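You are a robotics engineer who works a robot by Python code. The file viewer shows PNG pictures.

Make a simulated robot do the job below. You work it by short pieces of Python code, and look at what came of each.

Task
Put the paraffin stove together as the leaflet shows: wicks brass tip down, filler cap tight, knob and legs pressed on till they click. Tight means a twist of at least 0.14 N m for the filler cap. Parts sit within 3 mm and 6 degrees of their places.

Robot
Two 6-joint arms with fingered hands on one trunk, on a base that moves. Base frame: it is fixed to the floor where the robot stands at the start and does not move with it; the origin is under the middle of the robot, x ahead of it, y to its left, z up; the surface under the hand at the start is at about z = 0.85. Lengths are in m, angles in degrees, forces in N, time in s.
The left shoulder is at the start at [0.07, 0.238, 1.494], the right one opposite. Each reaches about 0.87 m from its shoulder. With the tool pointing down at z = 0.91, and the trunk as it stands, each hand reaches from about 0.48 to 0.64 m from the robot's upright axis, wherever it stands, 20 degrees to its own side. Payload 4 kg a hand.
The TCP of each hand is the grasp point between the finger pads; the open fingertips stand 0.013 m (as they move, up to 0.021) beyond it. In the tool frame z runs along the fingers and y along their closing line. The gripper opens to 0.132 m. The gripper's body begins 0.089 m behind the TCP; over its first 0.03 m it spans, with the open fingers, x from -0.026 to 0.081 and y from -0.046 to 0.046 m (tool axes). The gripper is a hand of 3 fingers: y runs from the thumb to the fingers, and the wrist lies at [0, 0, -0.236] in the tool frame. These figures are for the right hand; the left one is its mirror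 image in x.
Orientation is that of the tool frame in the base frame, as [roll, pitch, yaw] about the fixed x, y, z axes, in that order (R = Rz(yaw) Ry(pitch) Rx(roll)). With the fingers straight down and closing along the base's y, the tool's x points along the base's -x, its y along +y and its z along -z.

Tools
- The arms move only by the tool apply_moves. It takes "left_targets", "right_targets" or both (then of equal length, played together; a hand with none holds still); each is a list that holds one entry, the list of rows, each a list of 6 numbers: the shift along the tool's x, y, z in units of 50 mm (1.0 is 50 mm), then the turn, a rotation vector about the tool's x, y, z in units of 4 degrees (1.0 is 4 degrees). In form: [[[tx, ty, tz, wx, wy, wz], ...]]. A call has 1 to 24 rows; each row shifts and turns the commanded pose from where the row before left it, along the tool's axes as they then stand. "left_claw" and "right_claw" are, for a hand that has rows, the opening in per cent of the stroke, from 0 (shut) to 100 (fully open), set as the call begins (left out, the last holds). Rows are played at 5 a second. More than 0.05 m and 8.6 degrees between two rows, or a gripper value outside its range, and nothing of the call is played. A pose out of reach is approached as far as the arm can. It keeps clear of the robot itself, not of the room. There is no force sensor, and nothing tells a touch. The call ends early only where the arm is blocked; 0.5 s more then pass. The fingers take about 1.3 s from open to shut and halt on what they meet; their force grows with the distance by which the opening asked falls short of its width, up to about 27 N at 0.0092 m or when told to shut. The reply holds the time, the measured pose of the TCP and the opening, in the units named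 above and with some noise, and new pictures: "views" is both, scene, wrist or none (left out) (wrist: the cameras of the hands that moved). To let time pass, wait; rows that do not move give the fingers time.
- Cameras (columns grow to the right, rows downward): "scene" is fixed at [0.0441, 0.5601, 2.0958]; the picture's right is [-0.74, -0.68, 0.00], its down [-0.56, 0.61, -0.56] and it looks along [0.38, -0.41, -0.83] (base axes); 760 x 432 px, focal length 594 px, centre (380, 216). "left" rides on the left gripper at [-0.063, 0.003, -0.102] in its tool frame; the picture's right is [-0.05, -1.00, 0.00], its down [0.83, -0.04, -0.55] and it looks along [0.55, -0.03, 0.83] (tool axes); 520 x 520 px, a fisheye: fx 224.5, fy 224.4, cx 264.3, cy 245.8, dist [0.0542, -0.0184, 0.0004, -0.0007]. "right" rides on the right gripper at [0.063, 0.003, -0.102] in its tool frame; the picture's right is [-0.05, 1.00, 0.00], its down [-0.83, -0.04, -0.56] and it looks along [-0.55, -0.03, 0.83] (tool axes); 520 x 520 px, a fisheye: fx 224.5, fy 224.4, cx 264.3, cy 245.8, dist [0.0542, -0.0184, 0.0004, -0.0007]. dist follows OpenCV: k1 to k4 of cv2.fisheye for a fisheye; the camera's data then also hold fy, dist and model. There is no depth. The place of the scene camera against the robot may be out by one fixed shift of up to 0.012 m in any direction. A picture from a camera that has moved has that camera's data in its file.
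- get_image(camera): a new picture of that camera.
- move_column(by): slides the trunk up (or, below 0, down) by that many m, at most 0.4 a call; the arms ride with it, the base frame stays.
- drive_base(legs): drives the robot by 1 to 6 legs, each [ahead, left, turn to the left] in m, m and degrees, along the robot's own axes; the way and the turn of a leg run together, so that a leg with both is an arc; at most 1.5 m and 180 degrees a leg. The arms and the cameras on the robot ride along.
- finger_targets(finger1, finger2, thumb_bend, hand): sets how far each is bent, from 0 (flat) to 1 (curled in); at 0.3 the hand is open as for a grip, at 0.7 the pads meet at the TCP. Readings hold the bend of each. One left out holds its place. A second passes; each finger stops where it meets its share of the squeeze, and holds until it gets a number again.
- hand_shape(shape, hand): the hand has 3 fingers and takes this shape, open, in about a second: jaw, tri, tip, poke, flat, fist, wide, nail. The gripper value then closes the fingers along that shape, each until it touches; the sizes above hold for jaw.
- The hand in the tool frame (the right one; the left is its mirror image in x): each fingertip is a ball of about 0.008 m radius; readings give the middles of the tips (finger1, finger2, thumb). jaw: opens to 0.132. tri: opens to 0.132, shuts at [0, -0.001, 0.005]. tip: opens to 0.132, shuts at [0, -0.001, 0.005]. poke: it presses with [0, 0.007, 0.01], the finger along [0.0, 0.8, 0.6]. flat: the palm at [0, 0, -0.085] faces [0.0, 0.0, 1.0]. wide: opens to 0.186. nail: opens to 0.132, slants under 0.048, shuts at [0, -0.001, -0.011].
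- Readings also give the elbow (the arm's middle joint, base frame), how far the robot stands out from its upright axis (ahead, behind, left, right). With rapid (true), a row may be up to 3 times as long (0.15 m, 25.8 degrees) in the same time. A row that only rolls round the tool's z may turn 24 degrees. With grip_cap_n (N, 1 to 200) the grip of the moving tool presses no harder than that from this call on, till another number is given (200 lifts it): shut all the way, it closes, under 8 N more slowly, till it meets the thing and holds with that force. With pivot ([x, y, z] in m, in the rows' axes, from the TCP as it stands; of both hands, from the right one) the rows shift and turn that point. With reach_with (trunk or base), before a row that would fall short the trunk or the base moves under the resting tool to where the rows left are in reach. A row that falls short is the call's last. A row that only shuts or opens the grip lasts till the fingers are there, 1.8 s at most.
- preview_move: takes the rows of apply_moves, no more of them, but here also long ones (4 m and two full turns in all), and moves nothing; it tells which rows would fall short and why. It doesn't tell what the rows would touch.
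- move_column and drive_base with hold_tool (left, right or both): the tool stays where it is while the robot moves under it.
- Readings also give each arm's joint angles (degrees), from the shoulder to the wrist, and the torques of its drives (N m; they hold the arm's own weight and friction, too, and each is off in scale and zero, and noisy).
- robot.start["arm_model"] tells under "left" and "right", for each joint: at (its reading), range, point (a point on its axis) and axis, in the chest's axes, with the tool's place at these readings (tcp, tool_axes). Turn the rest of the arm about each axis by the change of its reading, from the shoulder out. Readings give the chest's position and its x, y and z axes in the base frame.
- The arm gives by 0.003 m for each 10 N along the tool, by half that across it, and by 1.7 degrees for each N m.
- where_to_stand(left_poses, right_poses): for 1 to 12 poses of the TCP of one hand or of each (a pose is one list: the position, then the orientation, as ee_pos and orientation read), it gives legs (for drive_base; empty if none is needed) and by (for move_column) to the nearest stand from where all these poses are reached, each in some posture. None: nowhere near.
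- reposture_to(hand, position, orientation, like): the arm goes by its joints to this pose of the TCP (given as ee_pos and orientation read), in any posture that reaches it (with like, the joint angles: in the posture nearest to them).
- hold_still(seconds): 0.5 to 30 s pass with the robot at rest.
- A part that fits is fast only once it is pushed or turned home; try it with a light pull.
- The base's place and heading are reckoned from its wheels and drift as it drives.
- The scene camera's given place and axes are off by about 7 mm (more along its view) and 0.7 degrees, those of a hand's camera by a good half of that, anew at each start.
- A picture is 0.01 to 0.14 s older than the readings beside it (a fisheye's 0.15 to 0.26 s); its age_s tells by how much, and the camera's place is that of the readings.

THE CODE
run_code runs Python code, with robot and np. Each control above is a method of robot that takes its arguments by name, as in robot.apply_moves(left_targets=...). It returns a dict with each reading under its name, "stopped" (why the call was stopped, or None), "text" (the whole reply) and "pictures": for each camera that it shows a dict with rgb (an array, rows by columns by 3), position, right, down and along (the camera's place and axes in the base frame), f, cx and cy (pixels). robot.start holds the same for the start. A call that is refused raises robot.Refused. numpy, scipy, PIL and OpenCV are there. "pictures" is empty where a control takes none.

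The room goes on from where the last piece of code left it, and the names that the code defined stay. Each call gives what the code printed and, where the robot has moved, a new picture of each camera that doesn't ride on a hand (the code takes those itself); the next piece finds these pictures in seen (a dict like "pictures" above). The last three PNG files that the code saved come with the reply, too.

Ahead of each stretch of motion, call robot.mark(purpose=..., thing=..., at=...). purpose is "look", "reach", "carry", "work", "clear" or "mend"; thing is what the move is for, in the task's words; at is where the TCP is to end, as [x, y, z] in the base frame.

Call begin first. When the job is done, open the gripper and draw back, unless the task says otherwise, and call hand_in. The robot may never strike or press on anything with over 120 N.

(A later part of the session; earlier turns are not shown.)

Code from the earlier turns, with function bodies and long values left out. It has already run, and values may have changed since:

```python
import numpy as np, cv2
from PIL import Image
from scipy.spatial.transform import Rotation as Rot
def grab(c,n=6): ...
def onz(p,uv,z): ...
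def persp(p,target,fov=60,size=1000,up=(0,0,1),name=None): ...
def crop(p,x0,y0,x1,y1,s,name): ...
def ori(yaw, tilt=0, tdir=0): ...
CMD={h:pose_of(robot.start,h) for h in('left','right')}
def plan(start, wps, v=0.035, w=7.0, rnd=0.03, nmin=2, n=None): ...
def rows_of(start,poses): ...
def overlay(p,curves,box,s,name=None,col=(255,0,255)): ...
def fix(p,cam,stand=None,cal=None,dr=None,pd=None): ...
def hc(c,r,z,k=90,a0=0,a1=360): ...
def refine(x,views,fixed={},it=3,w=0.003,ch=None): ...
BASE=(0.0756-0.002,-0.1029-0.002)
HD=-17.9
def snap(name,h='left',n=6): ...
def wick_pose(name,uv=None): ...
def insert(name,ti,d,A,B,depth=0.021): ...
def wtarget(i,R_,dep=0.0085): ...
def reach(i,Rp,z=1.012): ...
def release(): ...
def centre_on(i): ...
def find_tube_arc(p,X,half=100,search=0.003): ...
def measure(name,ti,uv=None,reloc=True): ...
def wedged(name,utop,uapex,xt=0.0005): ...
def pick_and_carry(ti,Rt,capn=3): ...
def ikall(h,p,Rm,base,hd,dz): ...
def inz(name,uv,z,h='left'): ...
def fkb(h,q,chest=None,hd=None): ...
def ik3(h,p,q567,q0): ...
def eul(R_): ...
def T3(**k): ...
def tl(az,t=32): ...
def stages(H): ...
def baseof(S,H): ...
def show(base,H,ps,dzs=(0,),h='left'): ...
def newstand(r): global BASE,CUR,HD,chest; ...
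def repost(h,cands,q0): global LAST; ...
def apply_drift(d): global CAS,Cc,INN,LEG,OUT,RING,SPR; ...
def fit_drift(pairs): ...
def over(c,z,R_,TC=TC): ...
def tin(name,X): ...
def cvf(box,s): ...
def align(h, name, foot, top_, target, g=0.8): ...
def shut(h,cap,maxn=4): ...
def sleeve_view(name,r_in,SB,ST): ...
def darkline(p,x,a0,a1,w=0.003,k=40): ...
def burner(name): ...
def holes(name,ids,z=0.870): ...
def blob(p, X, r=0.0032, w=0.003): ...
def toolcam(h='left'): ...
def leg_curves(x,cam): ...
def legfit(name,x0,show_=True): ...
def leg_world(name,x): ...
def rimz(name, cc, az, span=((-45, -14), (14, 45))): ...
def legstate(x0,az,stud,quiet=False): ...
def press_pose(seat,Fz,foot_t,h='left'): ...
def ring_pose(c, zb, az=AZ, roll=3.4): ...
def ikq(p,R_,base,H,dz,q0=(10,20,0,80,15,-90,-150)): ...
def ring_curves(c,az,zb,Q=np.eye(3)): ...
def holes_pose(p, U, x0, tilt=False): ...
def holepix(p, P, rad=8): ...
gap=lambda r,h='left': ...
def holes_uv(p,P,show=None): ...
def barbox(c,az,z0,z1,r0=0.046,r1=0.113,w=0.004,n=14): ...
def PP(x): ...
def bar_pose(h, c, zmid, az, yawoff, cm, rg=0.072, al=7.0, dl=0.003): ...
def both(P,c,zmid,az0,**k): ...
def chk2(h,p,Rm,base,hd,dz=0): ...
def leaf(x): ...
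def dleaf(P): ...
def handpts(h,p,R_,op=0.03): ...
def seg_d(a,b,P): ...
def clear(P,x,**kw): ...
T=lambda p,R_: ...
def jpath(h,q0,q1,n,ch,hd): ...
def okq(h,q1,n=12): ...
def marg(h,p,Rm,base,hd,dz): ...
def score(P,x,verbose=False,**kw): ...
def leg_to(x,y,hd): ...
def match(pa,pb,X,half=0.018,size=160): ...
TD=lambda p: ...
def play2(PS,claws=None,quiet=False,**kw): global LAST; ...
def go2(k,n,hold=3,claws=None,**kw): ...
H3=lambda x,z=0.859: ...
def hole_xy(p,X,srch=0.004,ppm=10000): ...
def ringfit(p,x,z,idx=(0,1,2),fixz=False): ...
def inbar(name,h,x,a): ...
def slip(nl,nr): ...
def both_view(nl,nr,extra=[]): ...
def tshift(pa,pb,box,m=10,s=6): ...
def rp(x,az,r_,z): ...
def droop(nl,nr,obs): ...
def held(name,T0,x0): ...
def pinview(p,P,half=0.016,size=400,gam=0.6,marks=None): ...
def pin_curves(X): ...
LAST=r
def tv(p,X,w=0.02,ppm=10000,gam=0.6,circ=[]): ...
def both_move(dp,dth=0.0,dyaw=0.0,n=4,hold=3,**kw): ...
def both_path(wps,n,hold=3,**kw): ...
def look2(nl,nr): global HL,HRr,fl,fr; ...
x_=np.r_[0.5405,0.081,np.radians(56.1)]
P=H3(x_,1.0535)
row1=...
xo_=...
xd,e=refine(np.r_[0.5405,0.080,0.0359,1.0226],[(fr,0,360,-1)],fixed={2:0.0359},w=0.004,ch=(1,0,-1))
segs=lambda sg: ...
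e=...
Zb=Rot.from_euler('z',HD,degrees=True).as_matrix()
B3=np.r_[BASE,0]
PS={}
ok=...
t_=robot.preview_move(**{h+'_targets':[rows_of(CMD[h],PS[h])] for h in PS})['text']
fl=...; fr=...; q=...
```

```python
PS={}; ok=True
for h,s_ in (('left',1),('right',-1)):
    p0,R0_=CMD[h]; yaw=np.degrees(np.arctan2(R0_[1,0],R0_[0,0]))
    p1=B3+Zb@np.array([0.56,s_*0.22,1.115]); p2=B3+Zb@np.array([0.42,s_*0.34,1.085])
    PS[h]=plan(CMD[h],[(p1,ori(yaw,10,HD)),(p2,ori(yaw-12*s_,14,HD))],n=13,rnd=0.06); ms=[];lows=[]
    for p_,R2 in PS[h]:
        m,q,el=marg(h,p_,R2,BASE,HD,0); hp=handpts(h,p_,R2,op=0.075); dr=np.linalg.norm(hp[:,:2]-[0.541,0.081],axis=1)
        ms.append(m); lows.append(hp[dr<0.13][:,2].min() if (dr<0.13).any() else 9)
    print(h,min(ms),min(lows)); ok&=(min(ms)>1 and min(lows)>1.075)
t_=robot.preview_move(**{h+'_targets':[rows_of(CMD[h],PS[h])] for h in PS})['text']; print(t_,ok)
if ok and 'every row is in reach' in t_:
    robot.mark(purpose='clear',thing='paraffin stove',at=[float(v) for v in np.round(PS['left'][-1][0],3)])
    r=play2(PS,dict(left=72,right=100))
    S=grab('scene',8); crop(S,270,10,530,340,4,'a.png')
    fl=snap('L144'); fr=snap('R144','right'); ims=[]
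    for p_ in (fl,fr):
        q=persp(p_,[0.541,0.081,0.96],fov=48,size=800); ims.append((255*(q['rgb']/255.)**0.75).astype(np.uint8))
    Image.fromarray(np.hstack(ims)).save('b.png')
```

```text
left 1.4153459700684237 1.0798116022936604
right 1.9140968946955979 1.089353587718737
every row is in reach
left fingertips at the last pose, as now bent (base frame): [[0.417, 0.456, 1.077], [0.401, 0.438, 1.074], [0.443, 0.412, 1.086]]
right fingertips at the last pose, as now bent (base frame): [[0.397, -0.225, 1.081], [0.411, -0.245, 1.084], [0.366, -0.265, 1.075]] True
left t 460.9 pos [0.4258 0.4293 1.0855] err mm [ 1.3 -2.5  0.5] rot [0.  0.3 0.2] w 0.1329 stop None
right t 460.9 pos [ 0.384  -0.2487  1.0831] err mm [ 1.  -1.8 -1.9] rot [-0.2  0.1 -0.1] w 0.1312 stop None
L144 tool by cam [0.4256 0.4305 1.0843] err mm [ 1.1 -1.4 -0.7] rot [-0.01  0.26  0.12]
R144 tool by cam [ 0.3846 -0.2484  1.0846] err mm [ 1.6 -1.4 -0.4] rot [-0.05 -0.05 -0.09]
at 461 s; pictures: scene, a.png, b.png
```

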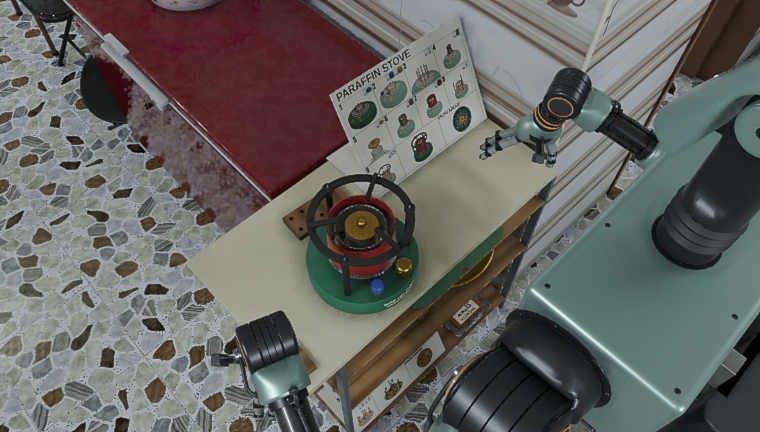

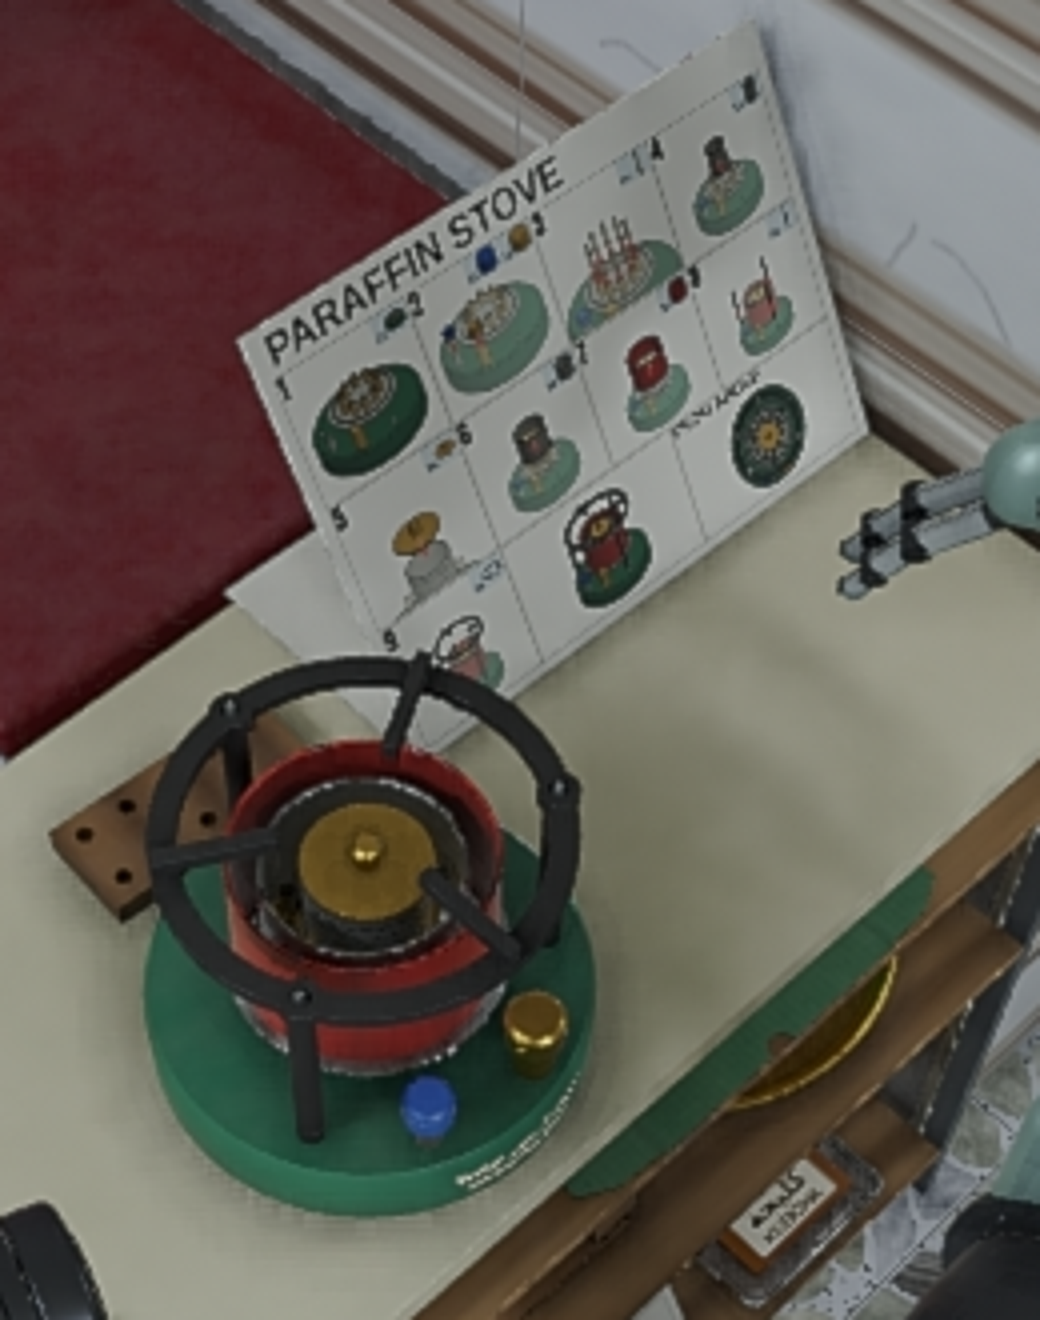

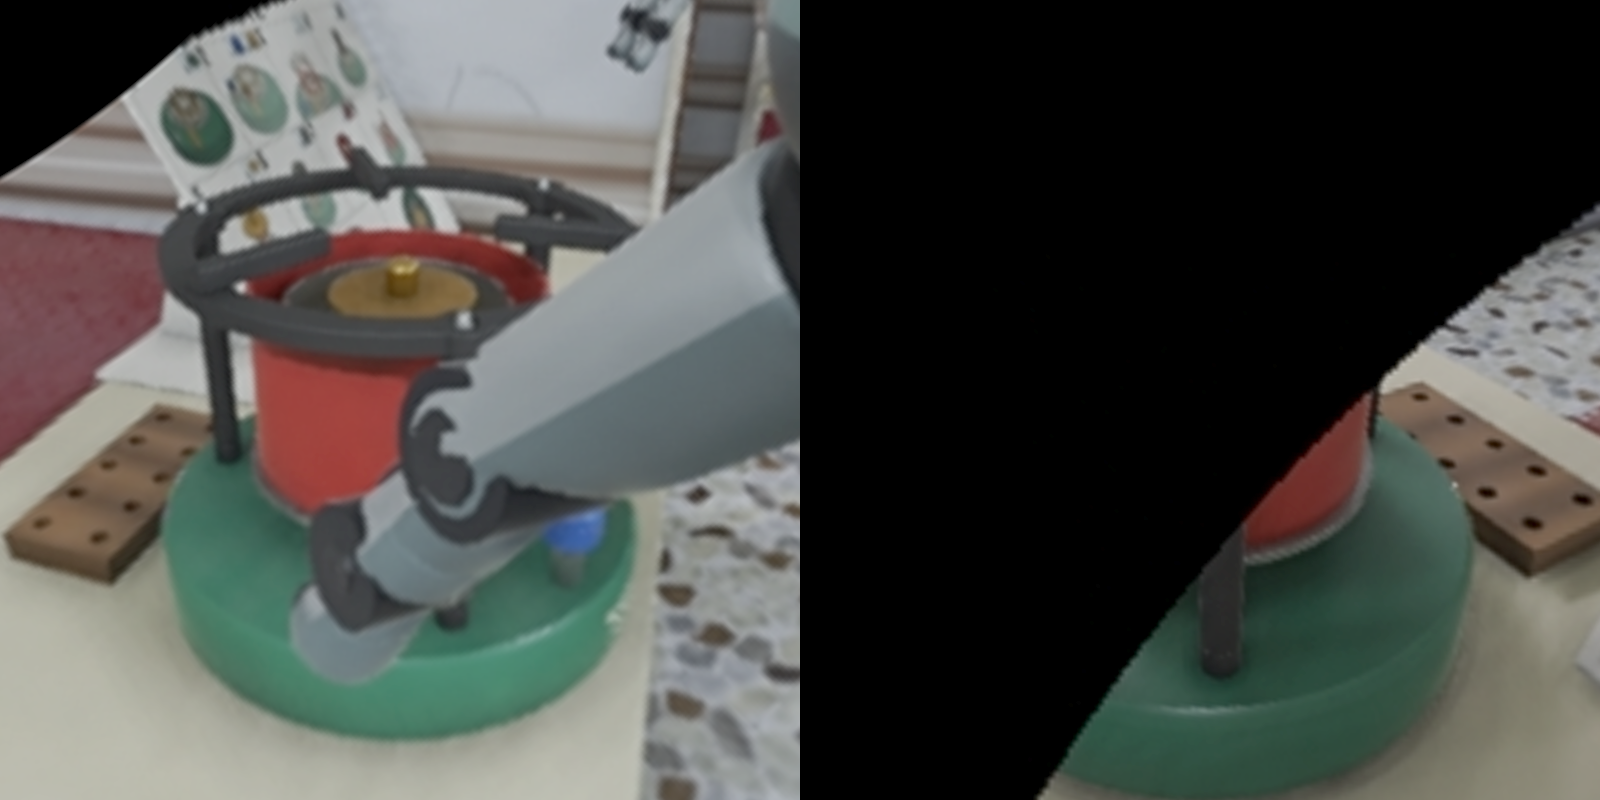

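```python
S0p=dict(robot.start['pictures']['scene']); f0=fix(S0p,'scene'); f1=fix(S,'scene')
def moved(name,box,z,m=8):
    sh,sc=tshift(f0,f1,box,m=m); c=np.array([(box[0]+box[2])/2,(box[1]+box[3])/2]); d_=onz(f1,c+sh,z)-onz(f0,c,z); print(name,'px',sh,'match',sc,'mm',np.round(d_[:2]*1000,1))
moved('leaflet top left',(338,88,380,132),1.07); moved('leaflet lower middle',(410,130,436,162),0.90); moved('leaflet right',(444,42,464,68),1.05)
moved('tank lettering',(382,282,416,310),0.89); moved('floor',(120,300,180,350),0.0)
a=np.array(Image.fromarray(S0p['rgb'][0:400,170:570]).resize((800,800),Image.BICUBIC)); b=np.array(Image.fromarray(S['rgb'][0:400,170:570]).resize((800,800),Image.BICUBIC))
Image.fromarray(np.hstack([a,b])).save('a.png')
# knob and cap against the last scene picture from before the ring was touched
for n_ in ('Sref','S6'):
    p_=globals()[n_]; print(n_,'knob',tshift(p_,S,(367,277,387,298)),'cap',tshift(p_,S,(394,256,414,281)),'lettering',tshift(p_,S,(382,282,416,310)))
```

```text
leaflet top left px [-2.17 -2.5 ] match 0.97 mm [ 9.2 -2.3]
leaflet lower middle px [-2.   -1.33] match 0.977 mm [6.7 0.1]
leaflet right px [-0.5 -1. ] match 0.826 mm [ 3.3 -2.1]
tank lettering px [0. 0.] match 0.973 mm [-0. -0.]
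floor px [0. 0.] match 0.999 mm [-0. -0.]
Sref knob (array([0.17, 0.17]), 0.969) cap (array([0., 0.]), 0.93) lettering (array([ 0.17, -0.17]), 0.639)
S6 knob (array([0.17, 0.17]), 0.969) cap (array([0., 0.]), 0.93) lettering (array([ 0.17, -0.17]), 0.639)
at 461 s; pictures: a.png
```

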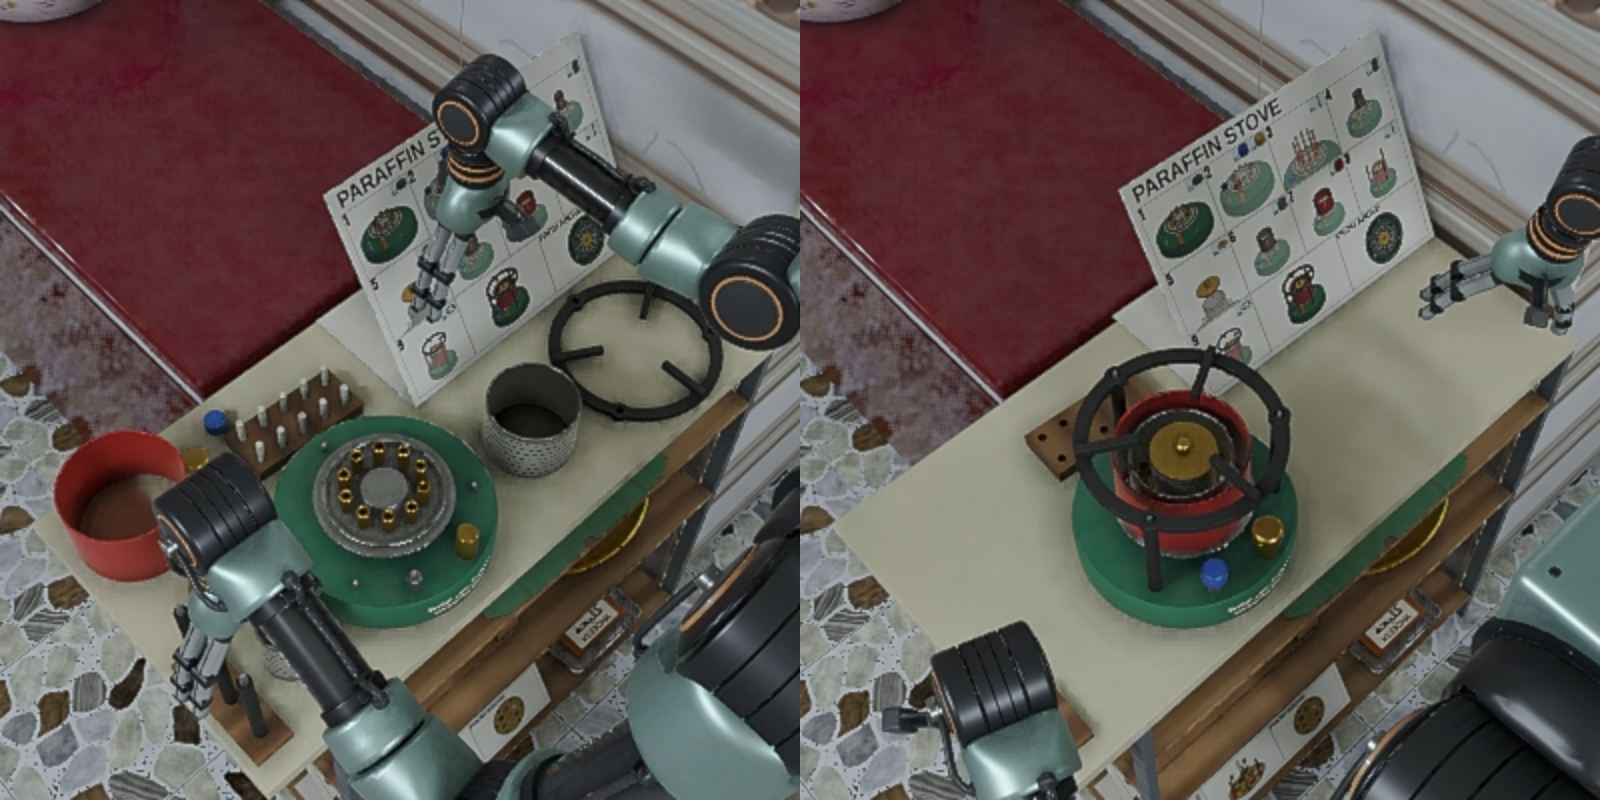

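Request:
hand_in()

```text
Handed in.
```

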